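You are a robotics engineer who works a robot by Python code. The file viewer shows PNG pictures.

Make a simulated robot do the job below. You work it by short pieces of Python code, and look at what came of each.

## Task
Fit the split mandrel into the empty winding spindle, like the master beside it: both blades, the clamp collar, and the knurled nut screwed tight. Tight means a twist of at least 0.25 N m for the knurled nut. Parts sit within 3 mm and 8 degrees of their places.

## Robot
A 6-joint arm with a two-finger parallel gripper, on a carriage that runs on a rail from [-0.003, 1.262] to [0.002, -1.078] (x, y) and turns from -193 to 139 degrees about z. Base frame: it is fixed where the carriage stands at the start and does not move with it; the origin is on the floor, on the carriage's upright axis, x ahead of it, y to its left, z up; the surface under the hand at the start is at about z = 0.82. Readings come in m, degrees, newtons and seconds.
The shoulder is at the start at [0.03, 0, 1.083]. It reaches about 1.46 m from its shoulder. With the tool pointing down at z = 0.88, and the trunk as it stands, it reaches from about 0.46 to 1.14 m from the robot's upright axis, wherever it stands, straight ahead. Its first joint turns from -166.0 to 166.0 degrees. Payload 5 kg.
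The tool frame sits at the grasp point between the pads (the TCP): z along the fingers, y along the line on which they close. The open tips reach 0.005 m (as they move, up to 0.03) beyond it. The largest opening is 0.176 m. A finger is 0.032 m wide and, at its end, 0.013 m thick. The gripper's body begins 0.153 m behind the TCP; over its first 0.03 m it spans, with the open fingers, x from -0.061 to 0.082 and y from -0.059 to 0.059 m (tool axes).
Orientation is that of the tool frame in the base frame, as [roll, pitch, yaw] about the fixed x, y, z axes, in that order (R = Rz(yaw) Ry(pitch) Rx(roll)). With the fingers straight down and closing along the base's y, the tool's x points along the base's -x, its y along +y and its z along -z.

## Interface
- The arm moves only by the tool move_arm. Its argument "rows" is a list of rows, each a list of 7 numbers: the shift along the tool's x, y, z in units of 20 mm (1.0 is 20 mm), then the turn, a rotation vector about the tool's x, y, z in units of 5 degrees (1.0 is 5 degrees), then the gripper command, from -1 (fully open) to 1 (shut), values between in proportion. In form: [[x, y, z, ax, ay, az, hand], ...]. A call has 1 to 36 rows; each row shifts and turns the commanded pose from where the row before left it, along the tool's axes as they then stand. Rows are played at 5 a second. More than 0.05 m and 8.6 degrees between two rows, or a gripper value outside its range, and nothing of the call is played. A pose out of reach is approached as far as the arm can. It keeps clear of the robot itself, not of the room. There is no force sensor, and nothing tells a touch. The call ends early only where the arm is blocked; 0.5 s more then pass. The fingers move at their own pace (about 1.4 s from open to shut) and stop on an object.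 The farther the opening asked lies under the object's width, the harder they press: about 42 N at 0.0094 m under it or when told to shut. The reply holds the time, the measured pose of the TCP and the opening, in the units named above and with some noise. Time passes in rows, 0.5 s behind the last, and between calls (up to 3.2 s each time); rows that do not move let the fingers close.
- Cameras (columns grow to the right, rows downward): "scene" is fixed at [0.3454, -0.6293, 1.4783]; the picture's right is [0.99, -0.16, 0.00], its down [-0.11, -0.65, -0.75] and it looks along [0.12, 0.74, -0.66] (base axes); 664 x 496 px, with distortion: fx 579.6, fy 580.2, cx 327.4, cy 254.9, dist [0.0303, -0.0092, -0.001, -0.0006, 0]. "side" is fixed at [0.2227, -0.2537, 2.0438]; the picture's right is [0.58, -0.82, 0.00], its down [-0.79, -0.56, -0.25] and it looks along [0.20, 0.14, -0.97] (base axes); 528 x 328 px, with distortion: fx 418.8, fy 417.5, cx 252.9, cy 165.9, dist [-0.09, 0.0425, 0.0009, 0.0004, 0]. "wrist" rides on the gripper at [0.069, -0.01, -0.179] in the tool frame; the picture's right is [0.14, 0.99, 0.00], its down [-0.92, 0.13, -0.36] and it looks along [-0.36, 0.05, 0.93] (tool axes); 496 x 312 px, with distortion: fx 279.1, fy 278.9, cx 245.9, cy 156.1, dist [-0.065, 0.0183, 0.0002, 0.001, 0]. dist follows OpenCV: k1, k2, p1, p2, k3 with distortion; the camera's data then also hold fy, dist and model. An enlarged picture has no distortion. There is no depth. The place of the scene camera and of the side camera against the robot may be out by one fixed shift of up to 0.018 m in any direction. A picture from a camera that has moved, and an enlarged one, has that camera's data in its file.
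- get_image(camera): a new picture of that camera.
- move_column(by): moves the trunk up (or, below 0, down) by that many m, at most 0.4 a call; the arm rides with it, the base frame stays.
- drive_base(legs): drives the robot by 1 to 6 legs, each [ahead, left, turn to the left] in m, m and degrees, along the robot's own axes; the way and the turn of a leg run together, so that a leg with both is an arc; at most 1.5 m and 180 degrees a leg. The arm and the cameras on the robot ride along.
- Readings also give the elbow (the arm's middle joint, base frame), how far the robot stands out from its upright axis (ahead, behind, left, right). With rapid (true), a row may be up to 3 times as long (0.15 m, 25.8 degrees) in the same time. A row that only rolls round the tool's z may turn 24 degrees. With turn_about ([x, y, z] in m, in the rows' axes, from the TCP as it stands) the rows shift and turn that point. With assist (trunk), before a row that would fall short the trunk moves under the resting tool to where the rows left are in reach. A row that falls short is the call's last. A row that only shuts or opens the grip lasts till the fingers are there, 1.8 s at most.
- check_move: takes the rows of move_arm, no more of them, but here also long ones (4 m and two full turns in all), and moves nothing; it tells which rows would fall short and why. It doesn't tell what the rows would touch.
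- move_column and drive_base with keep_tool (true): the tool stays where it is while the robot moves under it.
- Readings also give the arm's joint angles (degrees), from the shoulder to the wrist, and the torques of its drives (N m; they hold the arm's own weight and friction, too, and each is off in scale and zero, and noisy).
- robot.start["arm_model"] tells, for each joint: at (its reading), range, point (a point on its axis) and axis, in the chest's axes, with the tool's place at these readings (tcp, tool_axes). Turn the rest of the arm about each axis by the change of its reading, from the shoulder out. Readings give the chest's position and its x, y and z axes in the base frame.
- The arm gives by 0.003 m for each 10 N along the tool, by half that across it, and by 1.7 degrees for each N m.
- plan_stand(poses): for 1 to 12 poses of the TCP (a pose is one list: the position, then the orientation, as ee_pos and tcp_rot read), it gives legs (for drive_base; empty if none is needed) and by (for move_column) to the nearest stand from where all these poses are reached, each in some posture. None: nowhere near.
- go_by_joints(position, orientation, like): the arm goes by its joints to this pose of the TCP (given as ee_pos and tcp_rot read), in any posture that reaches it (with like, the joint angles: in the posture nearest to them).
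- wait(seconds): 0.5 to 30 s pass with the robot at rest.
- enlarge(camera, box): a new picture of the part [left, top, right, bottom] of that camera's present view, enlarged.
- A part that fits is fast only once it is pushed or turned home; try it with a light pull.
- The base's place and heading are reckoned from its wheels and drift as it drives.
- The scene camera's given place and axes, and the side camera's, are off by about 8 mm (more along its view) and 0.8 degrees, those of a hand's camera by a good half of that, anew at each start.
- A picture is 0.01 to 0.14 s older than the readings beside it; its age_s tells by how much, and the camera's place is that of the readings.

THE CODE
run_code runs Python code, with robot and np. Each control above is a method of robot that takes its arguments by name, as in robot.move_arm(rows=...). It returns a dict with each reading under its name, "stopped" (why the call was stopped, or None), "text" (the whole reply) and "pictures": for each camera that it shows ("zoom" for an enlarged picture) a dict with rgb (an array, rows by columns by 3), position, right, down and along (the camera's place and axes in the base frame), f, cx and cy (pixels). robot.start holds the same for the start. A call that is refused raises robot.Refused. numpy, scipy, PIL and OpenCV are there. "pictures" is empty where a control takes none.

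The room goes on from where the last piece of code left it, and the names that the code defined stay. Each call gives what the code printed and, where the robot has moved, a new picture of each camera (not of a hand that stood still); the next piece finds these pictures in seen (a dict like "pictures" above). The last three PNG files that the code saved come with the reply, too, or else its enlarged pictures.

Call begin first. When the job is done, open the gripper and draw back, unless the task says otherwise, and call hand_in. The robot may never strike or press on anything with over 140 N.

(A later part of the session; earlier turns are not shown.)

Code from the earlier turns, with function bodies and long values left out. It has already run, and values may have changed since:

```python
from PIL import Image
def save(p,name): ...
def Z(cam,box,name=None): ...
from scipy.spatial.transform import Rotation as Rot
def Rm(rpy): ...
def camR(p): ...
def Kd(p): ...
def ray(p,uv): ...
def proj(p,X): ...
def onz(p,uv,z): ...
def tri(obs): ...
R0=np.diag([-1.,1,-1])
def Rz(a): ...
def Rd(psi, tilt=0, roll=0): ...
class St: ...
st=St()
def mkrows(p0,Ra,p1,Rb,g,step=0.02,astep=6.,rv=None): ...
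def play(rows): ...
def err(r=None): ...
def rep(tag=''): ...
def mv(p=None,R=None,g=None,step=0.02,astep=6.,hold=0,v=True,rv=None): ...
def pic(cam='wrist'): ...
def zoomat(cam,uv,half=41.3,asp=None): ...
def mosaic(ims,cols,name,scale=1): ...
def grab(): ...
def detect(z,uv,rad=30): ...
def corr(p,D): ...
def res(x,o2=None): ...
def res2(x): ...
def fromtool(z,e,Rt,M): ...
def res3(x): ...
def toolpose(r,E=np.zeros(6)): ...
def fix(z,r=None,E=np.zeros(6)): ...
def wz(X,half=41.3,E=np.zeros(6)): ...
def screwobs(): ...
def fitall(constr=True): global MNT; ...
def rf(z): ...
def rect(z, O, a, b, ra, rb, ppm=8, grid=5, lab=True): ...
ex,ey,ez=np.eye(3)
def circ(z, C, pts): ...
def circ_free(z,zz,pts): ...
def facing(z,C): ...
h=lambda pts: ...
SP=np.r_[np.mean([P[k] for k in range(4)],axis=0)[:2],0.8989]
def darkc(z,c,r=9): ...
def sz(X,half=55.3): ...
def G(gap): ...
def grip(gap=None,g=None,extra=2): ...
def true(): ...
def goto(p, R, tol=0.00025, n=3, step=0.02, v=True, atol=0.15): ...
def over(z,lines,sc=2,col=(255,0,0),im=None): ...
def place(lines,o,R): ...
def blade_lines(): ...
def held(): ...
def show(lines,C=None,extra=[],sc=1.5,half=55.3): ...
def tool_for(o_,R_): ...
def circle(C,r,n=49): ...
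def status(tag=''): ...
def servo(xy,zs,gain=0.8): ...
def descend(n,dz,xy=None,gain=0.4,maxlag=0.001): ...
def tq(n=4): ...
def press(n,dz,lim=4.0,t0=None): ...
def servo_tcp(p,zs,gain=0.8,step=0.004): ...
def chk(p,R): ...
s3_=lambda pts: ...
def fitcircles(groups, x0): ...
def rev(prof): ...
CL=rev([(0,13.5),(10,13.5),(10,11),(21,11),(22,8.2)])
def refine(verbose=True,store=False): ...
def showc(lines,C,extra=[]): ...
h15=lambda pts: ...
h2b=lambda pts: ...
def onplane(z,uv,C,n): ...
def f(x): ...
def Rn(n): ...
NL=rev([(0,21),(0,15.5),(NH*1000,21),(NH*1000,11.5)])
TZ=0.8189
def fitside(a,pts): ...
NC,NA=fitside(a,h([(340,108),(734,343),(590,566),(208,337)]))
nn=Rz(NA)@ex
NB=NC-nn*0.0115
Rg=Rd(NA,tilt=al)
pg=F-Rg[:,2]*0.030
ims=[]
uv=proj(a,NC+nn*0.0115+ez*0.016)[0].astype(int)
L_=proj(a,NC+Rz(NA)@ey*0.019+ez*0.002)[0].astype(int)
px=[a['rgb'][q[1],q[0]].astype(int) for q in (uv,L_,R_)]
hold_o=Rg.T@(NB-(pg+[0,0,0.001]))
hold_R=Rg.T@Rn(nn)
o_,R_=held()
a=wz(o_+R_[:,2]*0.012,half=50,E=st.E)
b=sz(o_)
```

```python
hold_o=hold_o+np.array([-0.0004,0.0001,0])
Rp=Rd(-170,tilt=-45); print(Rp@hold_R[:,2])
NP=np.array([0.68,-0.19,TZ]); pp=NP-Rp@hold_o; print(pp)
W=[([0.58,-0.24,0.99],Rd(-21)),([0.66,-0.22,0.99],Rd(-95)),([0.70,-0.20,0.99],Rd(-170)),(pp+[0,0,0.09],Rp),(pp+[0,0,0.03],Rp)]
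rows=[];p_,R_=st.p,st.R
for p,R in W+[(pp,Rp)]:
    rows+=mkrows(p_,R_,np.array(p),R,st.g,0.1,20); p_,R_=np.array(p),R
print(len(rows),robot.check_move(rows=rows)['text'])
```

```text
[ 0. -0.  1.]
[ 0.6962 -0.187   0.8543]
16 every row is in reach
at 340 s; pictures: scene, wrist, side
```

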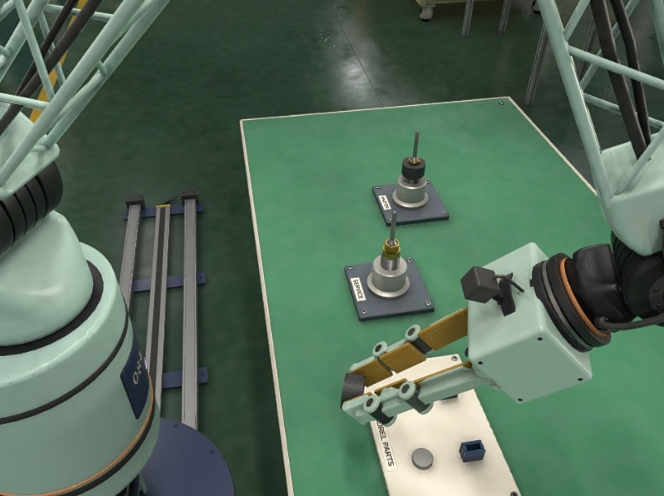

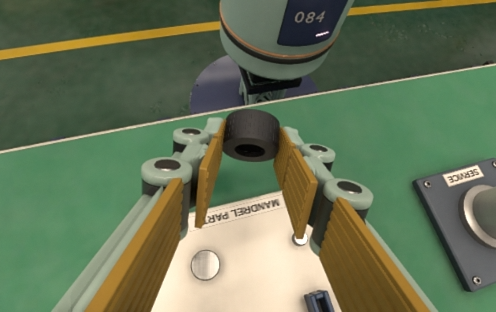

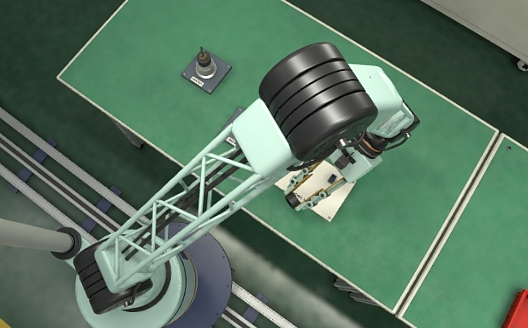

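```python
for p,R in W: mv(p,R,step=0.012,astep=5,hold=1)
refine(); o_,R_=held(); print(o_-NP,R_[:,2])
a=wz(o_+R_[:,2]*0.012,half=60,E=st.E); Image.fromarray(over(a,place(NL,o_,R_))).save('m.png')
b=sz(o_); Image.fromarray(over(b,place(NL,o_,R_),sc=1.5)).save('m2.png')
```

```text
pos [0.5795, -0.2372, 0.9912] err [-0.5  2.8  1.2] [-0.04 -0.09  0.4 ] gap 0.0405 j [23.4, 21.4, 0.0, 121.3, -0.1, 37.2, -2.6] tq [0.35, -35.65, 2.35, -9.98, -0.47, 0.48, 0.4]
 pos [0.6593, -0.2186, 0.9922] err [-0.7  1.4  2.2] [-0.22 -0.28  0.2 ] gap 0.0405 j [19.0, 25.6, 0.0, 113.3, -0.2, 40.8, 76.0] tq [0.89, -39.35, 2.14, -11.21, 0.06, 0.5, -0.02]
 pos [0.699, -0.1978, 0.9929] err [-1.   2.2  2.9] [ 0.  -0.   0.2] gap 0.0405 j [16.5, 27.7, 0.0, 109.0, -0.1, 43.3, 153.4] tq [1.34, -41.51, 2.31, -10.5, -0.04, 0.42, 0.17]
 pos [0.6957, -0.1861, 0.9458] err [-0.5  0.9  1.5] [-0.4   0.23  0.15] gap 0.0405 j [9.0, 50.5, 0.0, 81.6, -13.8, 91.4, 166.1] tq [0.6, -56.47, 2.48, -9.48, -1.14, 3.29, 0.07]
 pos [0.6957, -0.1853, 0.8856] err [-0.5  1.7  1.3] [-0.35 -0.06  0.35] gap 0.0405 j [9.0, 53.7, 0.0, 82.5, -13.7, 87.1, 167.0] tq [1.09, -56.1, 2.54, -8.79, -0.85, 3.44, 0.05]
 refine [0] [-0.19  0.56  0.99] [ 0.02  0.03 -0.01] cost 3.1
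[-0.0007  0.002   0.0323] [-0.0006  0.0057  1.    ]
at 353 s; pictures: scene, wrist, side, m.png, m2.png
```

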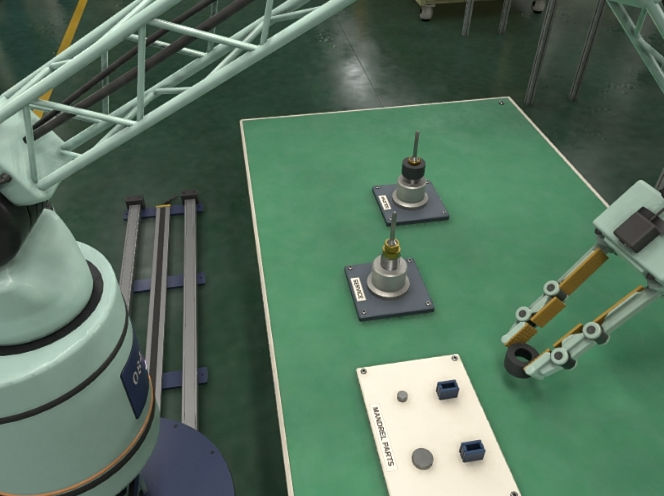

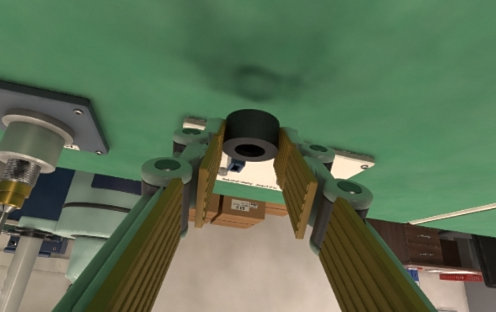

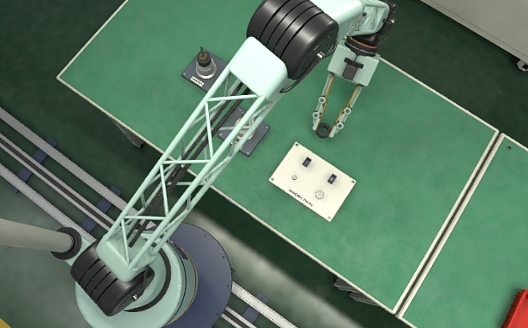

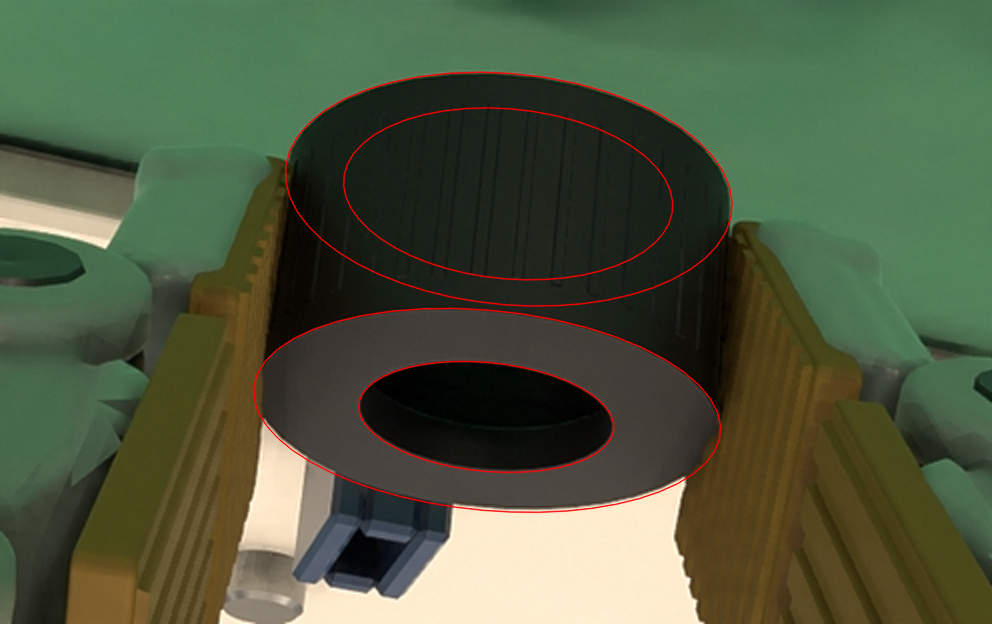

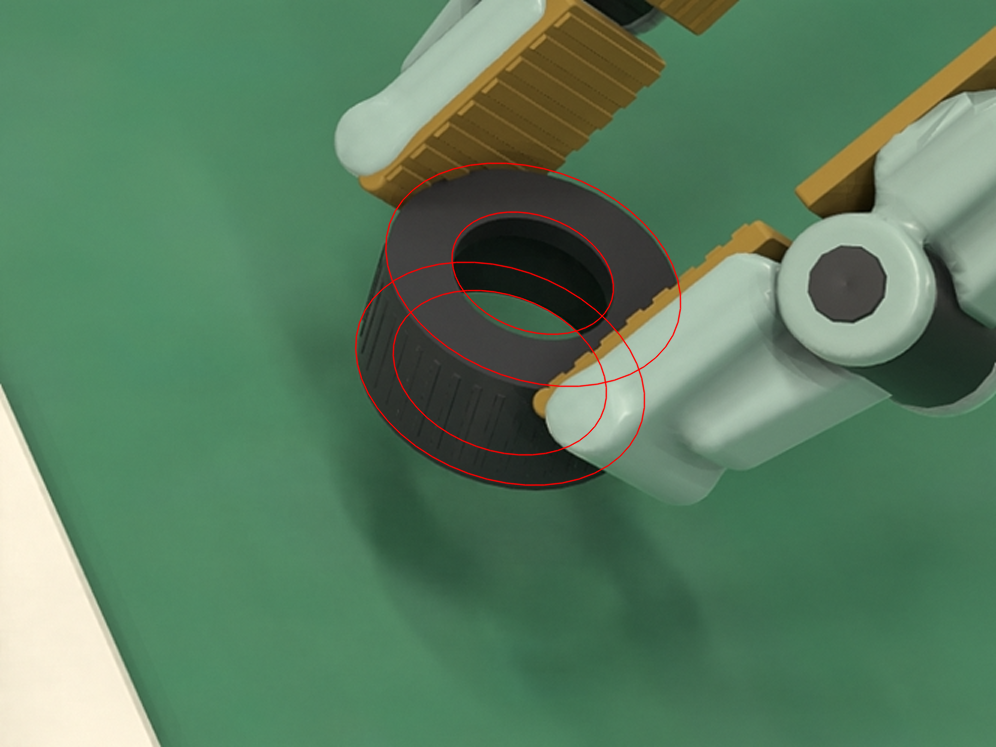

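```python
mv(st.p+[0,0,-0.026],step=0.004,hold=2)
t0=tq()
for i in range(10):
    mv(st.p+[0,0,-0.001],step=0.001,hold=1,v=False); t=tq(3); print(i,st.r['ee_pos'],(t-t0).round(2))
    if t[1]-t0[1]>1.2: break
grip(0.05); grip(0.07)
mv(st.p+[0,0,0.002],v=False)
mv(st.p-Rp[:,2]*0.05+[0,0,0.01],step=0.006,hold=1)
b=sz(NP+[0,0,0.01]); Image.fromarray(over(b,place(NL,NP+[-0.0007,0.0015,0],np.eye(3)),sc=1.5)).save('m2.png')
```

```text
pos [0.6952, -0.1863, 0.861] err [-1.   0.7  2.7] [-0.35 -0.06  0.35] gap 0.0405 j [9.0, 55.4, 0.0, 82.6, -13.7, 85.5, 167.5] tq [0.56, -57.24, 2.77, -8.26, -0.79, 3.34, 0.02]
0 [0.6962, -0.1861, 0.8599] [-0.13  0.1   0.5   0.06 -0.02 -0.02 -0.07]
1 [0.6958, -0.1853, 0.8596] [ 0.14 -0.1   0.41  0.02  0.02 -0.02 -0.04]
2 [0.6961, -0.1849, 0.8571] [-0.1   0.11  0.22  0.14  0.02  0.11 -0.04]
3 [0.6958, -0.1857, 0.8559] [ 0.17 -0.03  0.33  0.04  0.04  0.09 -0.03]
4 [0.6957, -0.1857, 0.8552] [ 0.21 -0.07  0.24  0.09  0.02  0.   -0.05]
5 [0.6955, -0.1855, 0.855] [-0.16  1.24  0.17  0.2   0.15 -0.66  0.02]
 pos [0.7305, -0.1792, 0.9039] err [-0.5  1.7  4.2] [-0.21 -0.04  0.11] gap 0.0703 j [8.3, 55.3, 0.0, 76.1, -13.1, 92.0, 166.4] tq [0.64, -56.72, 2.35, -9.59, -1.02, 3.1, 0.17]
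at 375 s; pictures: scene, wrist, side, m2.png
```

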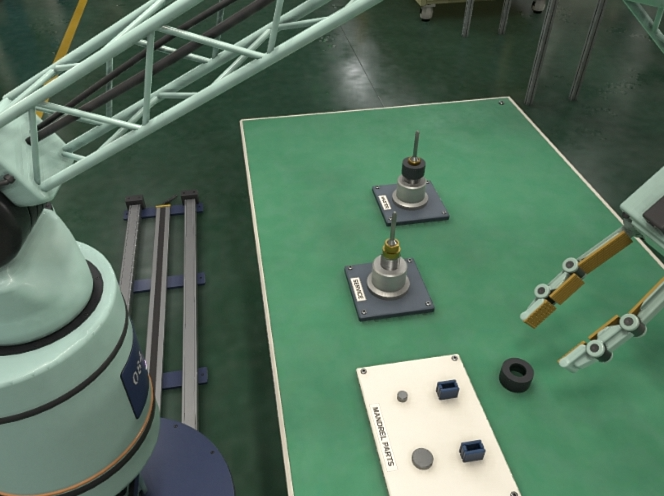

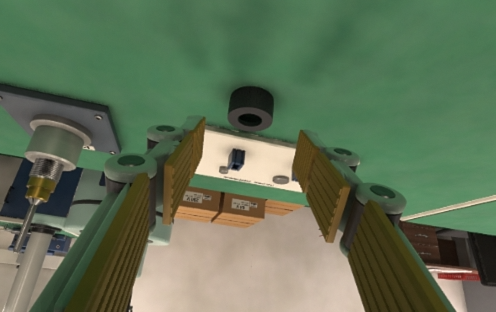

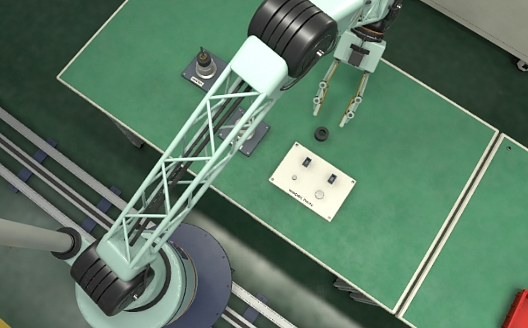

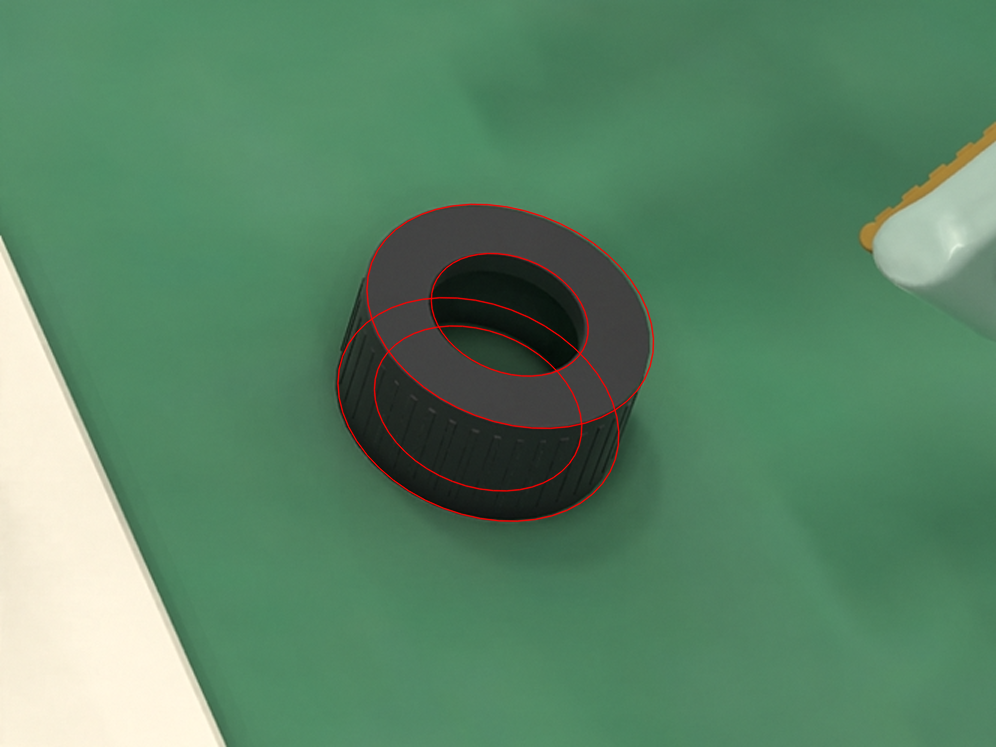

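```python
NP=np.array([0.6791,-0.1885,TZ])
mv(st.p+[0,0,0.07],v=False); mv([0.70,-0.19,0.99],Rd(-170),astep=5,v=False); mv([0.69,-0.19,0.98],Rd(-85),v=False); mv([NP[0],NP[1]-0.002,0.95],Rd(-0.3),v=False)
mv([NP[0],NP[1]-0.002,0.895],step=0.008,hold=2); refine()
a=wz(NP+[0,0,0.012],half=50,E=st.E); Image.fromarray(over(a,place(NL,NP,np.eye(3)))).save('m.png')
e,Rt=true(); print(e,np.degrees(Rot.from_matrix(Rt@R0.T).as_rotvec()))
```

```text
pos [0.6767, -0.189, 0.8953] err [-2.4  1.5  0.3] [-0.  -0.2  0.6] gap 0.0703 j [16.2, 32.6, 0.0, 115.7, -0.1, 31.4, -16.4] tq [0.87, -42.04, 1.97, -8.28, -0.21, 0.4, 0.15]
 refine [2, 5, 6] [ 1.24 -0.15  1.14] [-0.1 -0.  -0. ] cost 9.5
[ 0.6779 -0.1891  0.8964] [-0.1    -0.2018  0.2971]
at 387 s; pictures: scene, wrist, side, m.png
```

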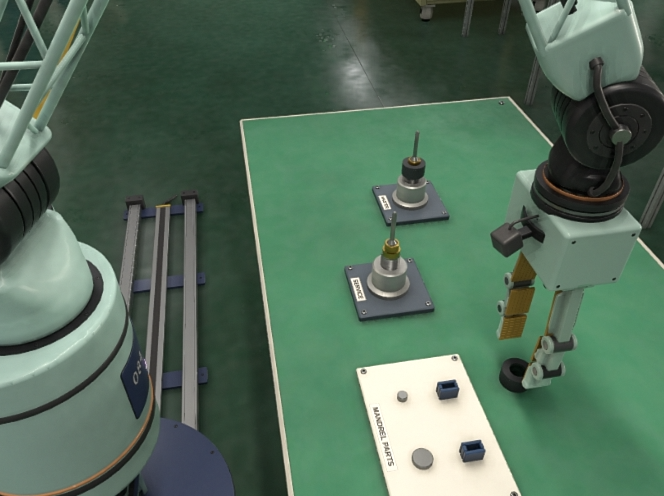

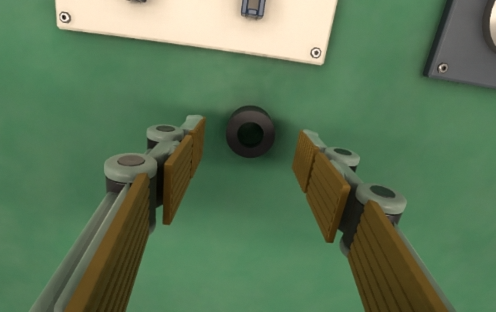

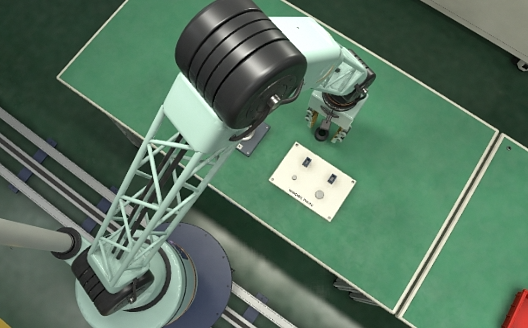

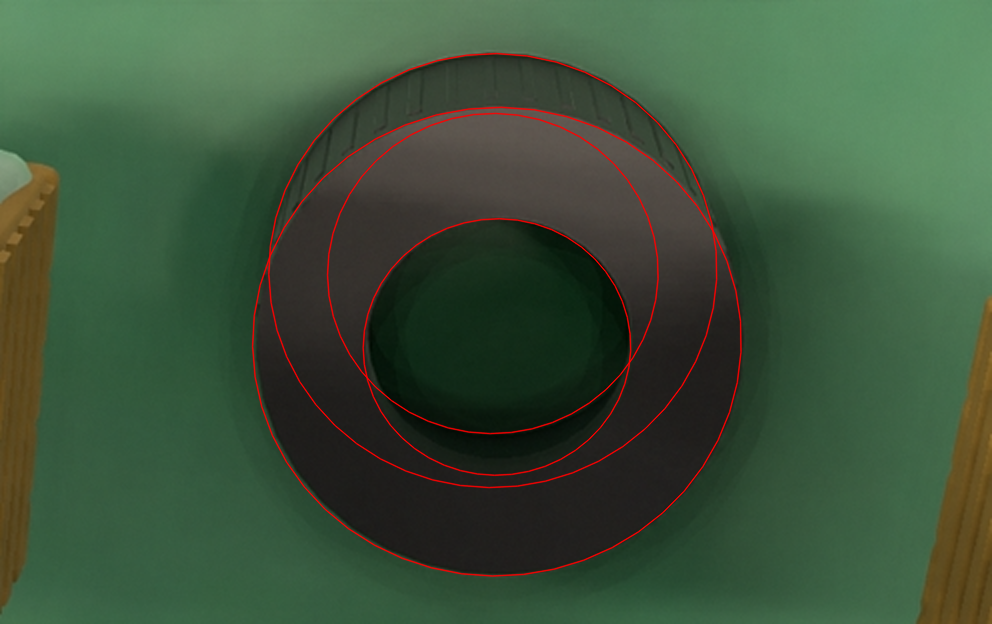

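```python
NP=np.array([0.6791,-0.1884,TZ])
Rc=Rot.from_euler('y',0.2,degrees=True).as_matrix()
mv(st.p+[0.001,0.0005,-0.012],Rc@Rd(-0.3),step=0.005,hold=2,v=False); refine()
def nut_there(C):
    a=wz(C+[0,0,0.012],half=50,E=st.E); q=proj(a,circle(C+[0,0,0.023],0.0195,9)[:8]).astype(int)
    px=np.array([a['rgb'][v,u] for u,v in q if 0<=v<312 and 0<=u<496]).astype(int); return bool((px[:,1]-px[:,0]<12).all()),a
for zt in (0.875,0.865,0.858,0.855,0.853):
    ok,a=nut_there(NP)
    if not ok: print('nut not there'); break
    servo_tcp([NP[0],NP[1]-0.0001],[zt],gain=0.7)
ok,a=nut_there(NP); print(ok,st.n); Image.fromarray(over(a,place(NL,NP,np.eye(3)))).save('m.png')
e,Rt=true(); print(Rt.T@(NP-e)*1000,np.degrees(Rot.from_matrix(Rt@R0.T).as_rotvec()))
```

```text
refine [2, 5, 6] [-0.24 -0.04  0.9 ] [-0.04  0.01 -0.01] cost 2.6
tcp [ 0.6789 -0.1882  0.8758] [-0.21  0.32] [-0.03  0.1   0.6 ]
tcp [ 0.6796 -0.19    0.8644] [ 0.47 -1.49] [0.03 0.12 0.57]
tcp [ 0.6793 -0.1873  0.8578] [0.17 1.15] [-0.12  0.2   0.6 ]
tcp [ 0.679  -0.1885  0.855 ] [-0.09 -0.  ] [0.   0.2  0.59]
tcp [ 0.6789 -0.1884  0.8535] [-0.16  0.08] [0.04 0.22 0.59]
True 2
[-0.4164 -0.0043 34.5806] [0.0339 0.418  0.2905]
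at 393 s; pictures: scene, wrist, side, m.png
```

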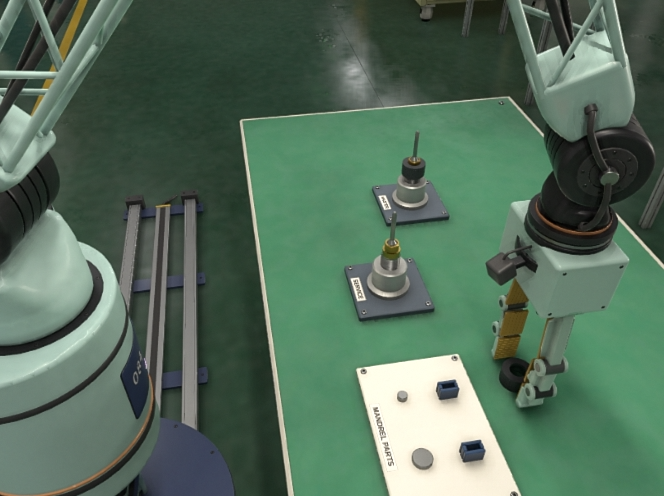

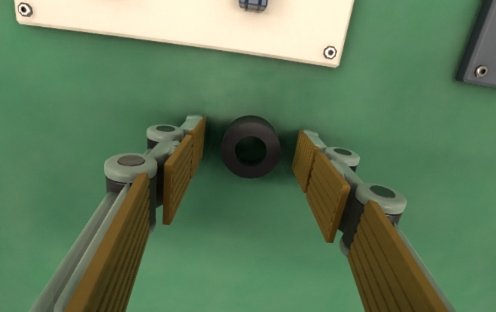

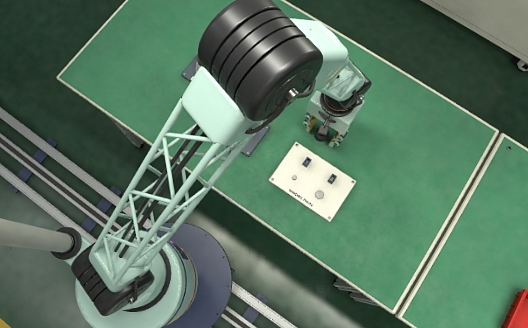

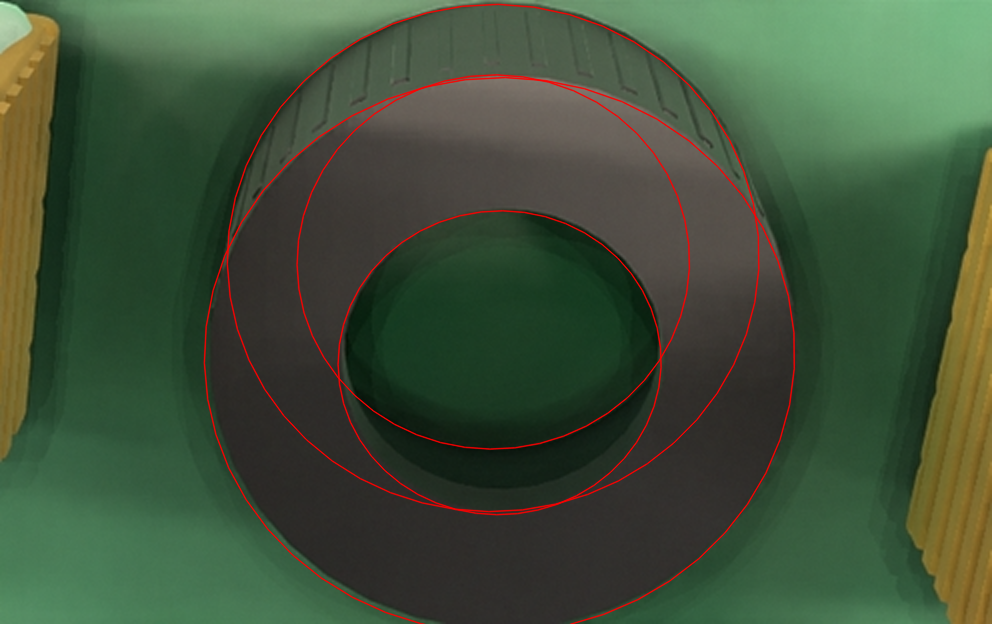

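```python
grip(0.05); grip(0.03,extra=4); refine(); rep(); e,Rt=true()
hold_o=Rt.T@(NP-e); hold_o[1]=0.0002; hold_R=Rt.T.copy(); print(hold_o*1000)
mv(st.p+[0,0,0.01],step=0.003,v=False); mv(st.p+[0,0,0.19],step=0.015,v=False)
p,R=tool_for(SP+[0,0,0.10],np.eye(3)); mv(p+[0,-0.002,0.005],Rd(-0.3),step=0.012,hold=2); status()
servo([0,0],[0.095,0.087])
def shown(C,extra=[]):
    o_,R_=held(); L=place(NL,o_,R_)+extra
    z=wz(o_+[0,0,0.015],half=55,E=st.E); z2=sz(C)
    Image.fromarray(np.vstack([over(z,[],sc=2),over(z,L)])[:,150:850]).save('m.png'); 
    Image.fromarray(np.hstack([over(z2,[],sc=2)[:,414:914],over(z2,L,sc=2)[:,414:914]])).save('m2.png'); return z,z2
z,z2=shown(SP+[0,0,0.05],place(CL,SP,np.eye(3)))
```

```text
refine [2, 5] [-1.44 -1.02  1.25] [0.03 0.02 0.01] cost 10.1
 pos [0.6803, -0.1874, 0.8522] err [0.2 2.9 0.5] [0.  0.2 0.6] gap 0.0415 j [16.1, 36.0, 0.0, 116.2, -0.2, 28.0, -16.2] tq [0.55, -43.66, 2.6, -7.59, -0.13, 0.54, 0.16]
[-0.489   0.2    34.5464]
 pos [0.5452, 0.0117, 1.0395] err [-4.3  0.7  1.1] [ 0.2 -0.   0.5] gap 0.0415 j [-1.3, 12.4, 0.0, 128.3, 0.3, 39.4, 0.9] tq [-0.34, -27.58, 2.46, -9.75, -0.14, 0.48, 0.04]
 part [ -3.75  -0.6  106.39] lean [-0.42 -0.14] yaw -0.09 cmd [ -0.24  -2.22 139.55] gap 0.0415 tq [-0.34, -27.58, 2.46, -9.75, -0.14, 0.48, 0.04]
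 part [-1.31 -0.1  95.64] lean [-0.39 -0.09] yaw -0.09 cmd [  2.77  -1.75 128.15] gap 0.0415 tq [-0.02, -28.09, 2.24, -10.08, -0.17, 0.38, 0.12]
 part [ 0.3  -0.4  86.14] lean [-0.39 -0.08] yaw -0.09 cmd [  3.82  -1.67 119.51] gap 0.0415 tq [0.78, -28.58, 2.43, -9.74, 0.03, 0.74, -0.03]
at 410 s; pictures: scene, wrist, side, m.png, m2.png
```

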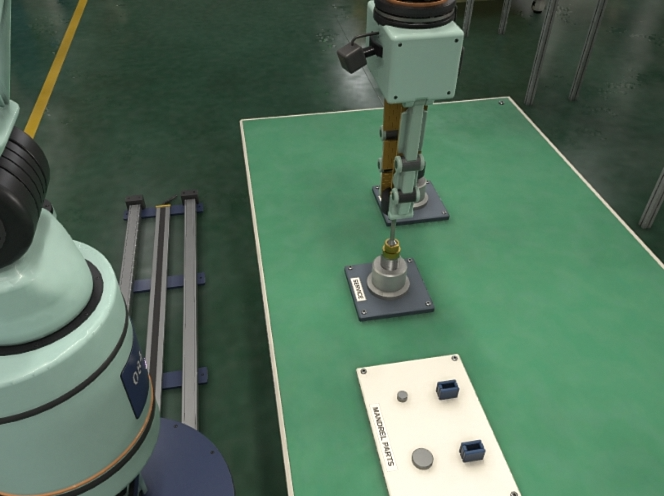

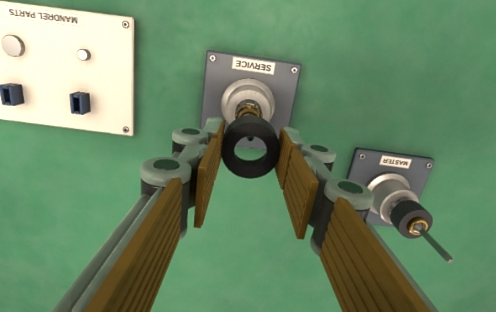

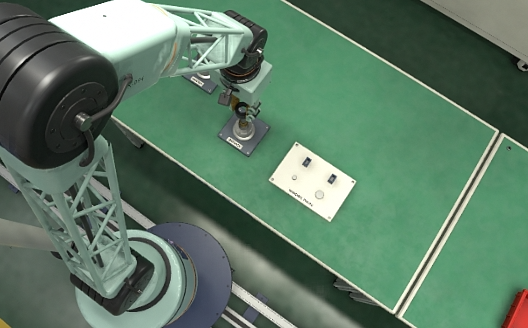

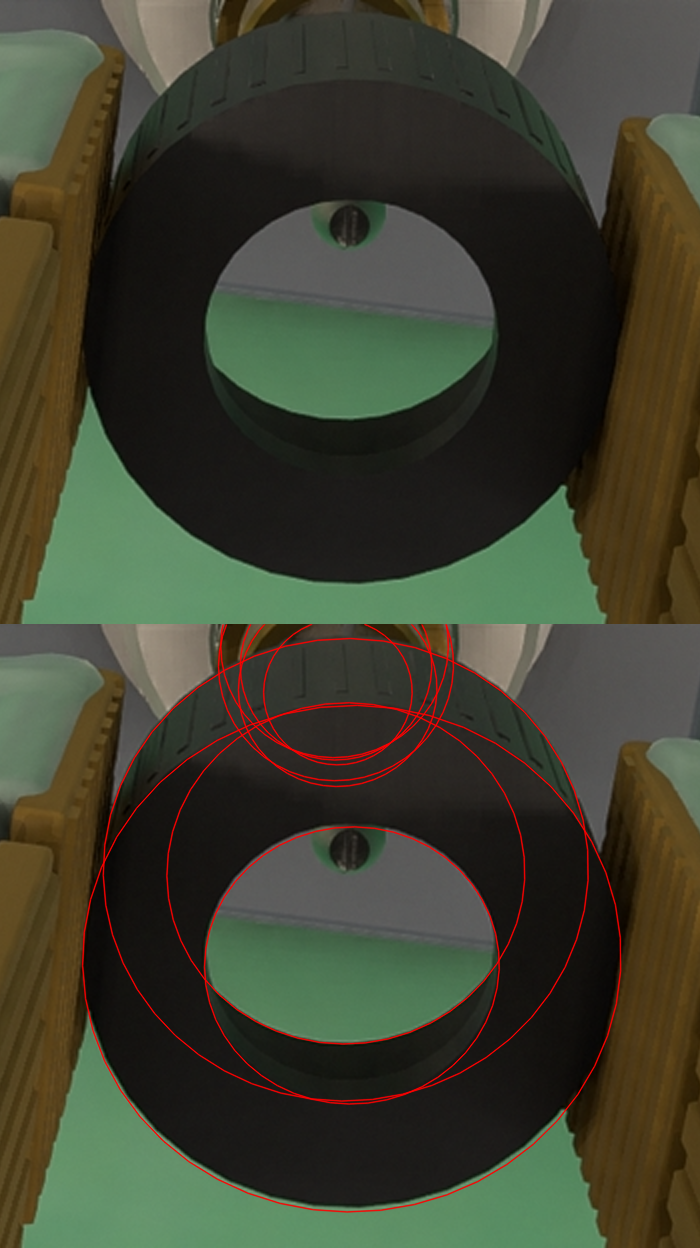

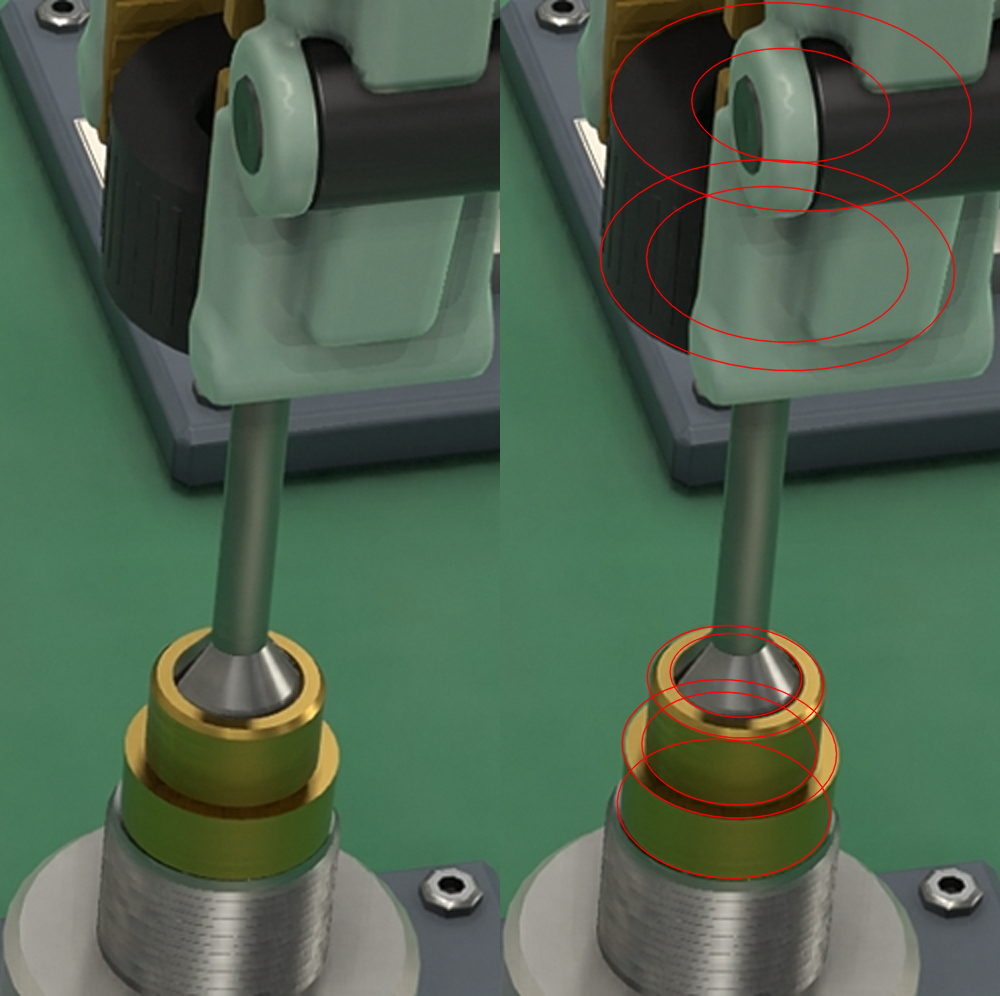

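```python
hold_o=hold_o+np.array([0.0002,-0.00005,0])
servo([0.0001,0],[0.07,0.05,0.035,0.025,0.018,0.012,0.009,0.007],gain=0.5)
t0=tq()
for i in range(10):
    d=held()[0]-SP
    mv(st.p+np.r_[(np.array([0.0001,0.0])-d[:2])*0.3,-0.0012],step=0.001,hold=1,v=False); d=status()
    if d[2]<0.0012 or st.r['joint torques'][1]-t0[1]>2.0: break
print(tq()-t0)
z,z2=shown(SP+[0,0,0.02],place(CL,SP,np.eye(3)))
```

```text
part [-0.23 -0.3  71.4 ] lean [-0.4  -0.09] yaw -0.08 cmd [  3.82  -1.44 103.37] gap 0.0415 tq [0.94, -29.53, 2.46, -9.21, 0.0, 0.41, 0.05]
 part [-0.1  -0.36 49.47] lean [-0.45 -0.07] yaw -0.08 cmd [ 3.98 -1.29 81.98] gap 0.0415 tq [1.18, -30.07, 2.46, -8.94, 0.21, 0.47, 0.04]
 part [-0.68  0.22 34.59] lean [-0.44 -0.06] yaw -0.09 cmd [ 4.08 -1.11 67.51] gap 0.0415 tq [0.66, -30.66, 2.05, -8.27, -0.08, 0.37, 0.11]
 part [ 0.03 -0.04 23.94] lean [-0.42 -0.09] yaw -0.09 cmd [ 4.47 -1.22 57.92] gap 0.0415 tq [1.05, -31.43, 2.77, -8.02, 0.06, 0.53, 0.06]
 part [-0.89 -0.04 18.49] lean [-0.36 -0.09] yaw -0.08 cmd [ 4.51 -1.2  51.98] gap 0.0415 tq [0.51, -31.46, 2.55, -7.22, -0.07, 0.55, 0.07]
 part [ 0.75 -1.04 11.96] lean [-0.44 -0.08] yaw -0.08 cmd [ 5.   -1.19 45.49] gap 0.0415 tq [1.37, -32.06, 3.08, -7.58, 0.07, 0.61, 0.02]
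 part [ 0.31  0.07 10.02] lean [-0.43 -0.08] yaw -0.08 cmd [ 4.68 -0.67 42.53] gap 0.0415 tq [1.08, -31.7, 2.46, -7.71, 0.07, 0.59, 0.02]
 part [-0.04 -0.22  6.57] lean [-0.41 -0.09] yaw -0.09 cmd [ 4.57 -0.7  39.51] gap 0.0415 tq [0.58, -32.11, 2.76, -7.15, -0.17, 0.58, 0.19]
 part [0.11 0.77 5.23] lean [-0.44 -0.05] yaw -0.09 cmd [ 4.62 -0.63 38.31] gap 0.0415 tq [0.89, -31.95, 2.38, -7.22, -0.08, 0.66, 0.07]
 part [0.13 0.2  3.81] lean [-0.43 -0.08] yaw -0.08 cmd [ 4.61 -0.87 37.11] gap 0.0415 tq [1.63, -32.16, 2.42, -7.31, 0.09, 0.56, 0.05]
 part [0.39 0.13 3.16] lean [-0.4  -0.09] yaw -0.09 cmd [ 4.61 -0.93 35.91] gap 0.0415 tq [0.8, -32.18, 2.24, -7.37, -0.01, 0.62, 0.0]
 part [ 0.32 -0.49  1.72] lean [-0.45 -0.09] yaw -0.1 cmd [ 4.52 -0.97 34.71] gap 0.0415 tq [0.57, -32.27, 1.61, -6.99, -0.02, 0.68, 0.11]
 part [ 0.21 -0.37  0.15] lean [-0.41 -0.07] yaw -0.07 cmd [ 4.45 -0.82 33.51] gap 0.0415 tq [1.12, -32.18, 2.08, -6.75, -0.27, 0.19, 0.13]
[ 0.3125 -0.685   0.2175 -0.17   -0.1225 -0.165   0.0325]
at 439 s; pictures: scene, wrist, side, m.png, m2.png
```

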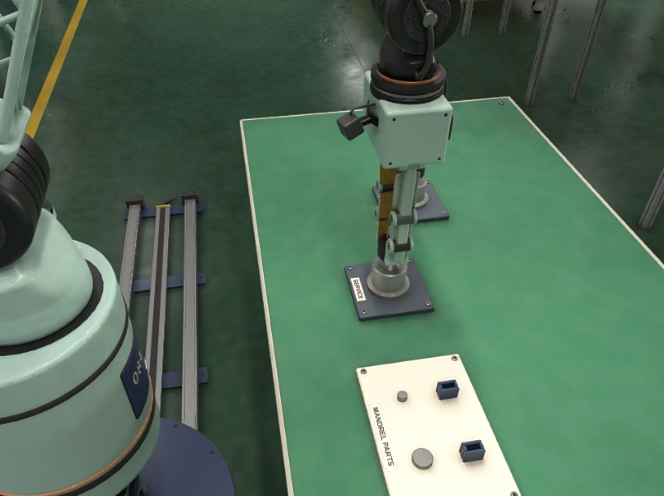

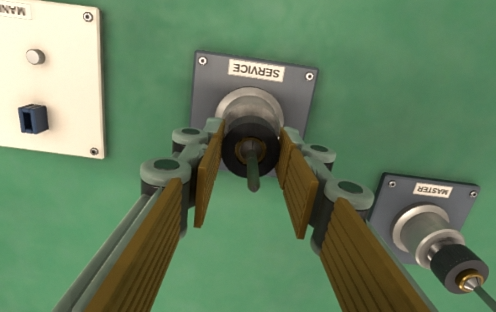

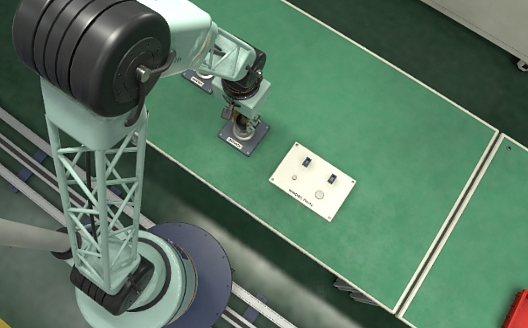

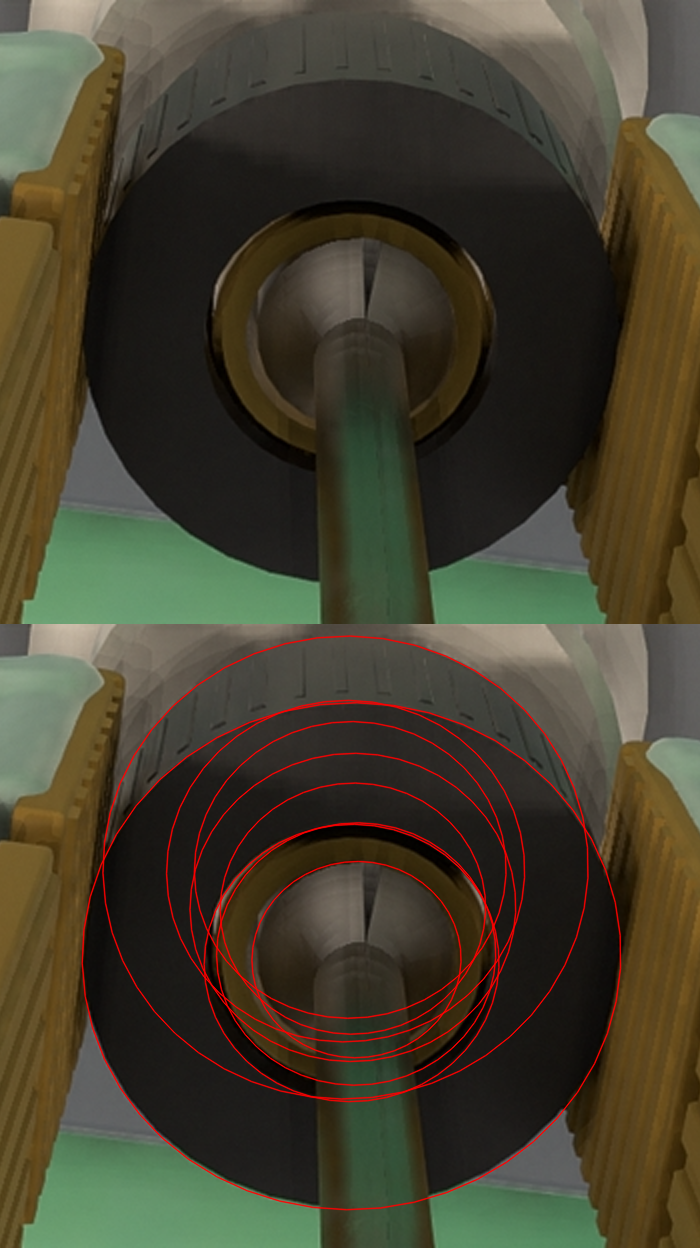

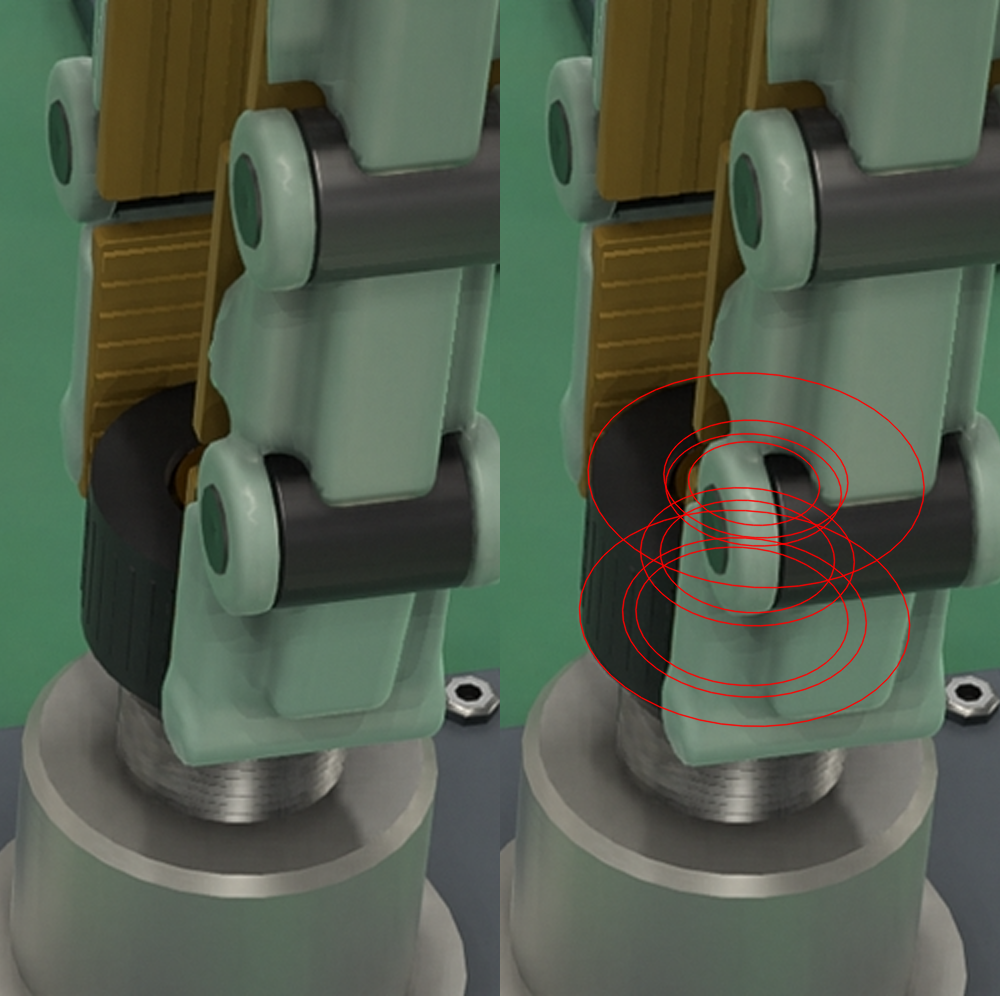

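```python
mv(st.p+[0,0.0001,0],hold=1,v=False)
t0=press(10,0.001,lim=1.8)
z,z2=shown(SP+[0,0,0.02],place(CL,SP,np.eye(3)))
```

```text
part [ 0.24 -0.33 -0.24] cmd [ 4.45 -0.72 32.51] dtq [-0.26 -0.24 -0.07  0.29 -0.01  0.08  0.05] 0.0415
part [ 0.02 -0.01 -1.66] cmd [ 4.45 -0.72 31.51] dtq [-0.35  0.36 -0.3   0.35 -0.03  0.01  0.06] 0.0415
part [ 0.04  0.   -1.66] cmd [ 4.45 -0.72 30.51] dtq [-0.26  1.48 -0.25  0.91  0.17 -0.05  0.05] 0.0415
part [ 0.02  0.   -1.67] cmd [ 4.45 -0.72 29.51] dtq [-0.14  2.43 -0.07  1.29  0.22 -0.14  0.06] 0.0415
at 450 s; pictures: scene, wrist, side, m.png, m2.png
```

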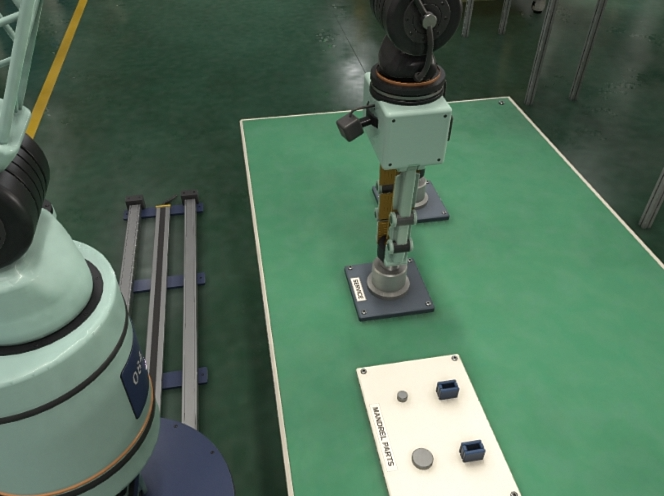

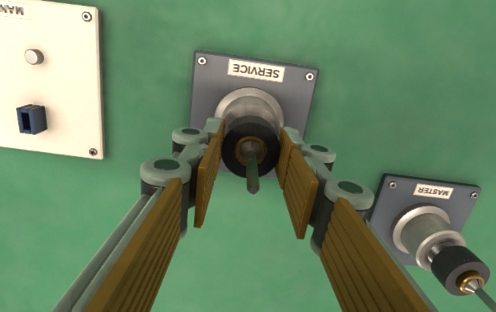

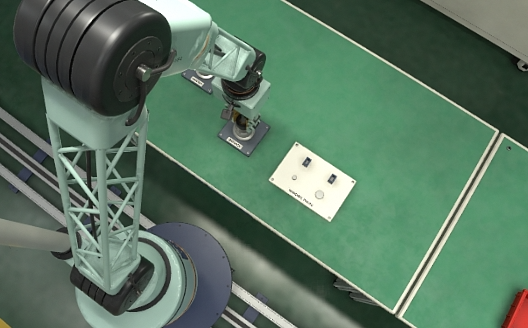

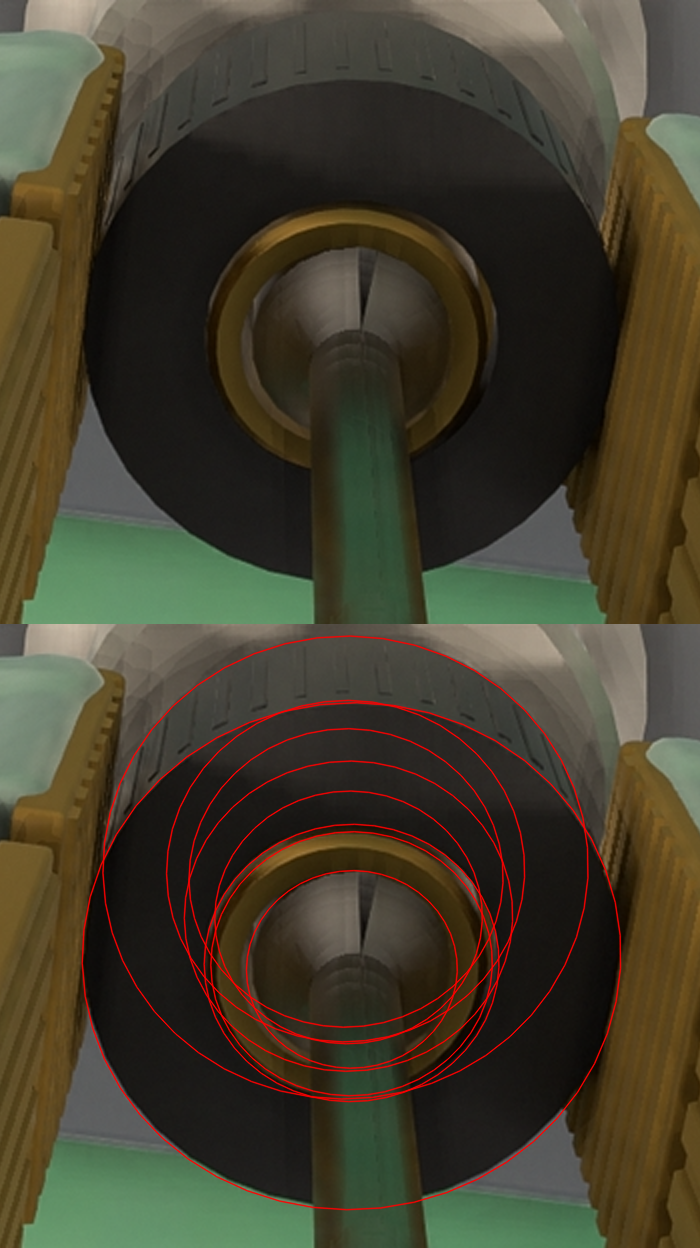

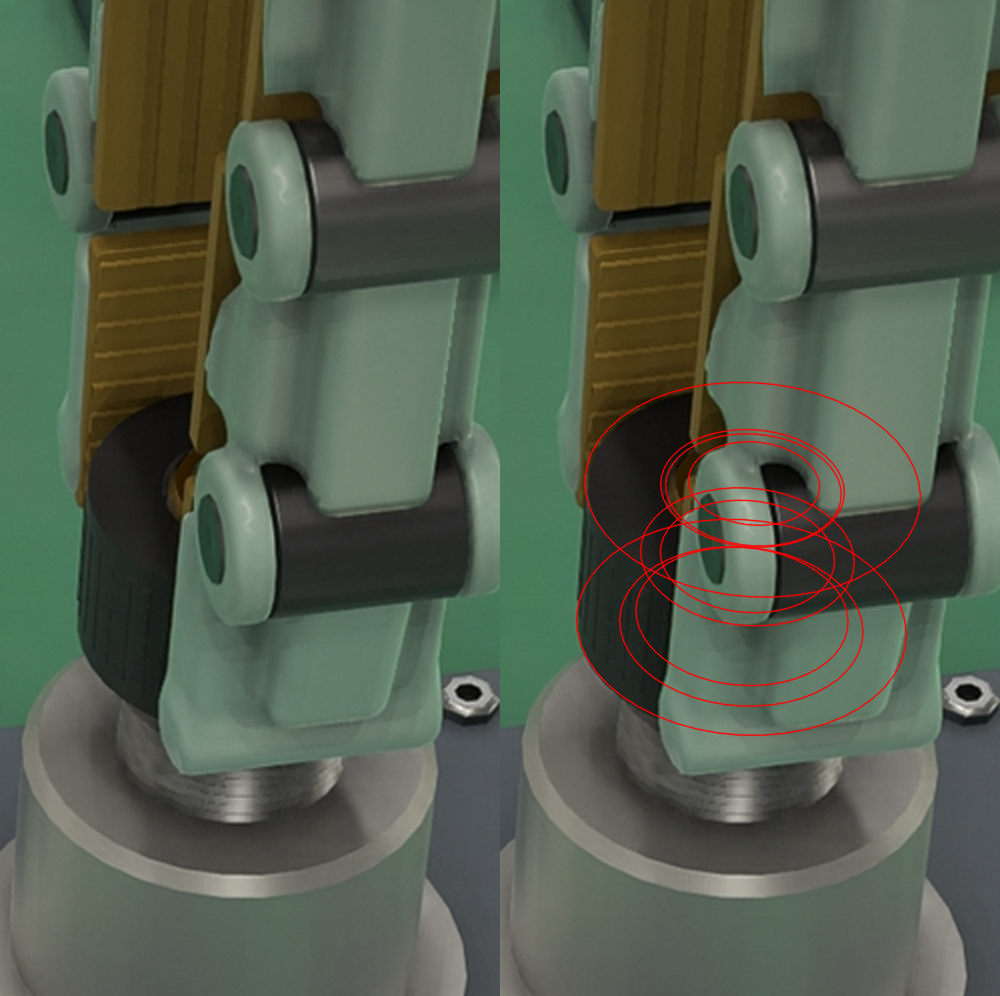

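```python
def yaw_of(R): return np.degrees(np.arctan2(*(R@R0.T)[1::-1,0]))
def turn(deg,dz=0,rate=5.,hold=1):
    n=int(np.ceil(abs(deg)/rate)); rows=[[0,0,dz/n/0.02,0,0,deg/n/5,st.g]]*n+[[0,0,0,0,0,0,st.g]]*hold
    return play(rows)
def nstat(tag='',n=2):
    t=tq(n); refine(False); o_,R_=held(); e,Rt=true()
    print(tag,'j7',st.r['joint angles'][6],'lag %.2f'%((yaw_of(Rt)-yaw_of(st.R)+180)%360-180),'part',((o_-SP)*1000).round(2),'cmdz %.2f'%((st.p[2]-SP[2])*1000),'dtq',(t-t0).round(2),'gap',st.r['finger_gap'],st.n)
    return t-t0,o_-SP
for i in range(8):
    turn(20); dt,d=nstat()
    if abs(dt[6])>0.45: break
z,z2=shown(SP+[0,0,0.02],place(CL,SP,np.eye(3)))
```

```text
j7 21.2 lag 0.39 part [ 0.08 -0.03 -1.75] cmdz 29.51 dtq [-0.09  1.3  -0.08  0.6   0.06  0.01  0.09] gap 0.0415 6
 j7 41.3 lag 0.41 part [ 0.05 -0.02 -1.85] cmdz 29.51 dtq [-0.3   2.31 -0.38  1.34 -0.01 -0.13  0.09] gap 0.0415 8
 j7 61.3 lag 0.51 part [ 0.07 -0.04 -1.97] cmdz 29.51 dtq [ 0.07  2.45 -0.09 -0.28  0.01 -1.06  0.08] gap 0.0415 6
 j7 80.9 lag 0.58 part [ 0.18 -0.05 -1.83] cmdz 29.51 dtq [-0.05  1.16 -0.09  1.23 -0.1  -0.02  0.11] gap 0.0415 3
 j7 100.8 lag 0.28 part [ 0.05 -0.05 -2.04] cmdz 29.51 dtq [ 1.52  1.36 -0.35  1.14 -0.7   0.12  0.09] gap 0.0415 4
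 j7 122.3 lag 0.07 part [-0.11  0.   -2.35] cmdz 29.51 dtq [-0.47  2.74 -0.06  1.19  0.29  0.02  0.03] gap 0.0415 4
 j7 141.9 lag 0.40 part [-0.01 -0.08 -2.27] cmdz 29.51 dtq [-0.34  1.75  0.1   1.4   0.22  0.3   0.04] gap 0.0415 6
 j7 161.5 lag 0.38 part [ 0.04 -0.07 -2.35] cmdz 29.51 dtq [-0.84  1.7   0.15  2.4   0.22  1.03  0.08] gap 0.0415 5
at 467 s; pictures: scene, wrist, side, m.png, m2.png
```

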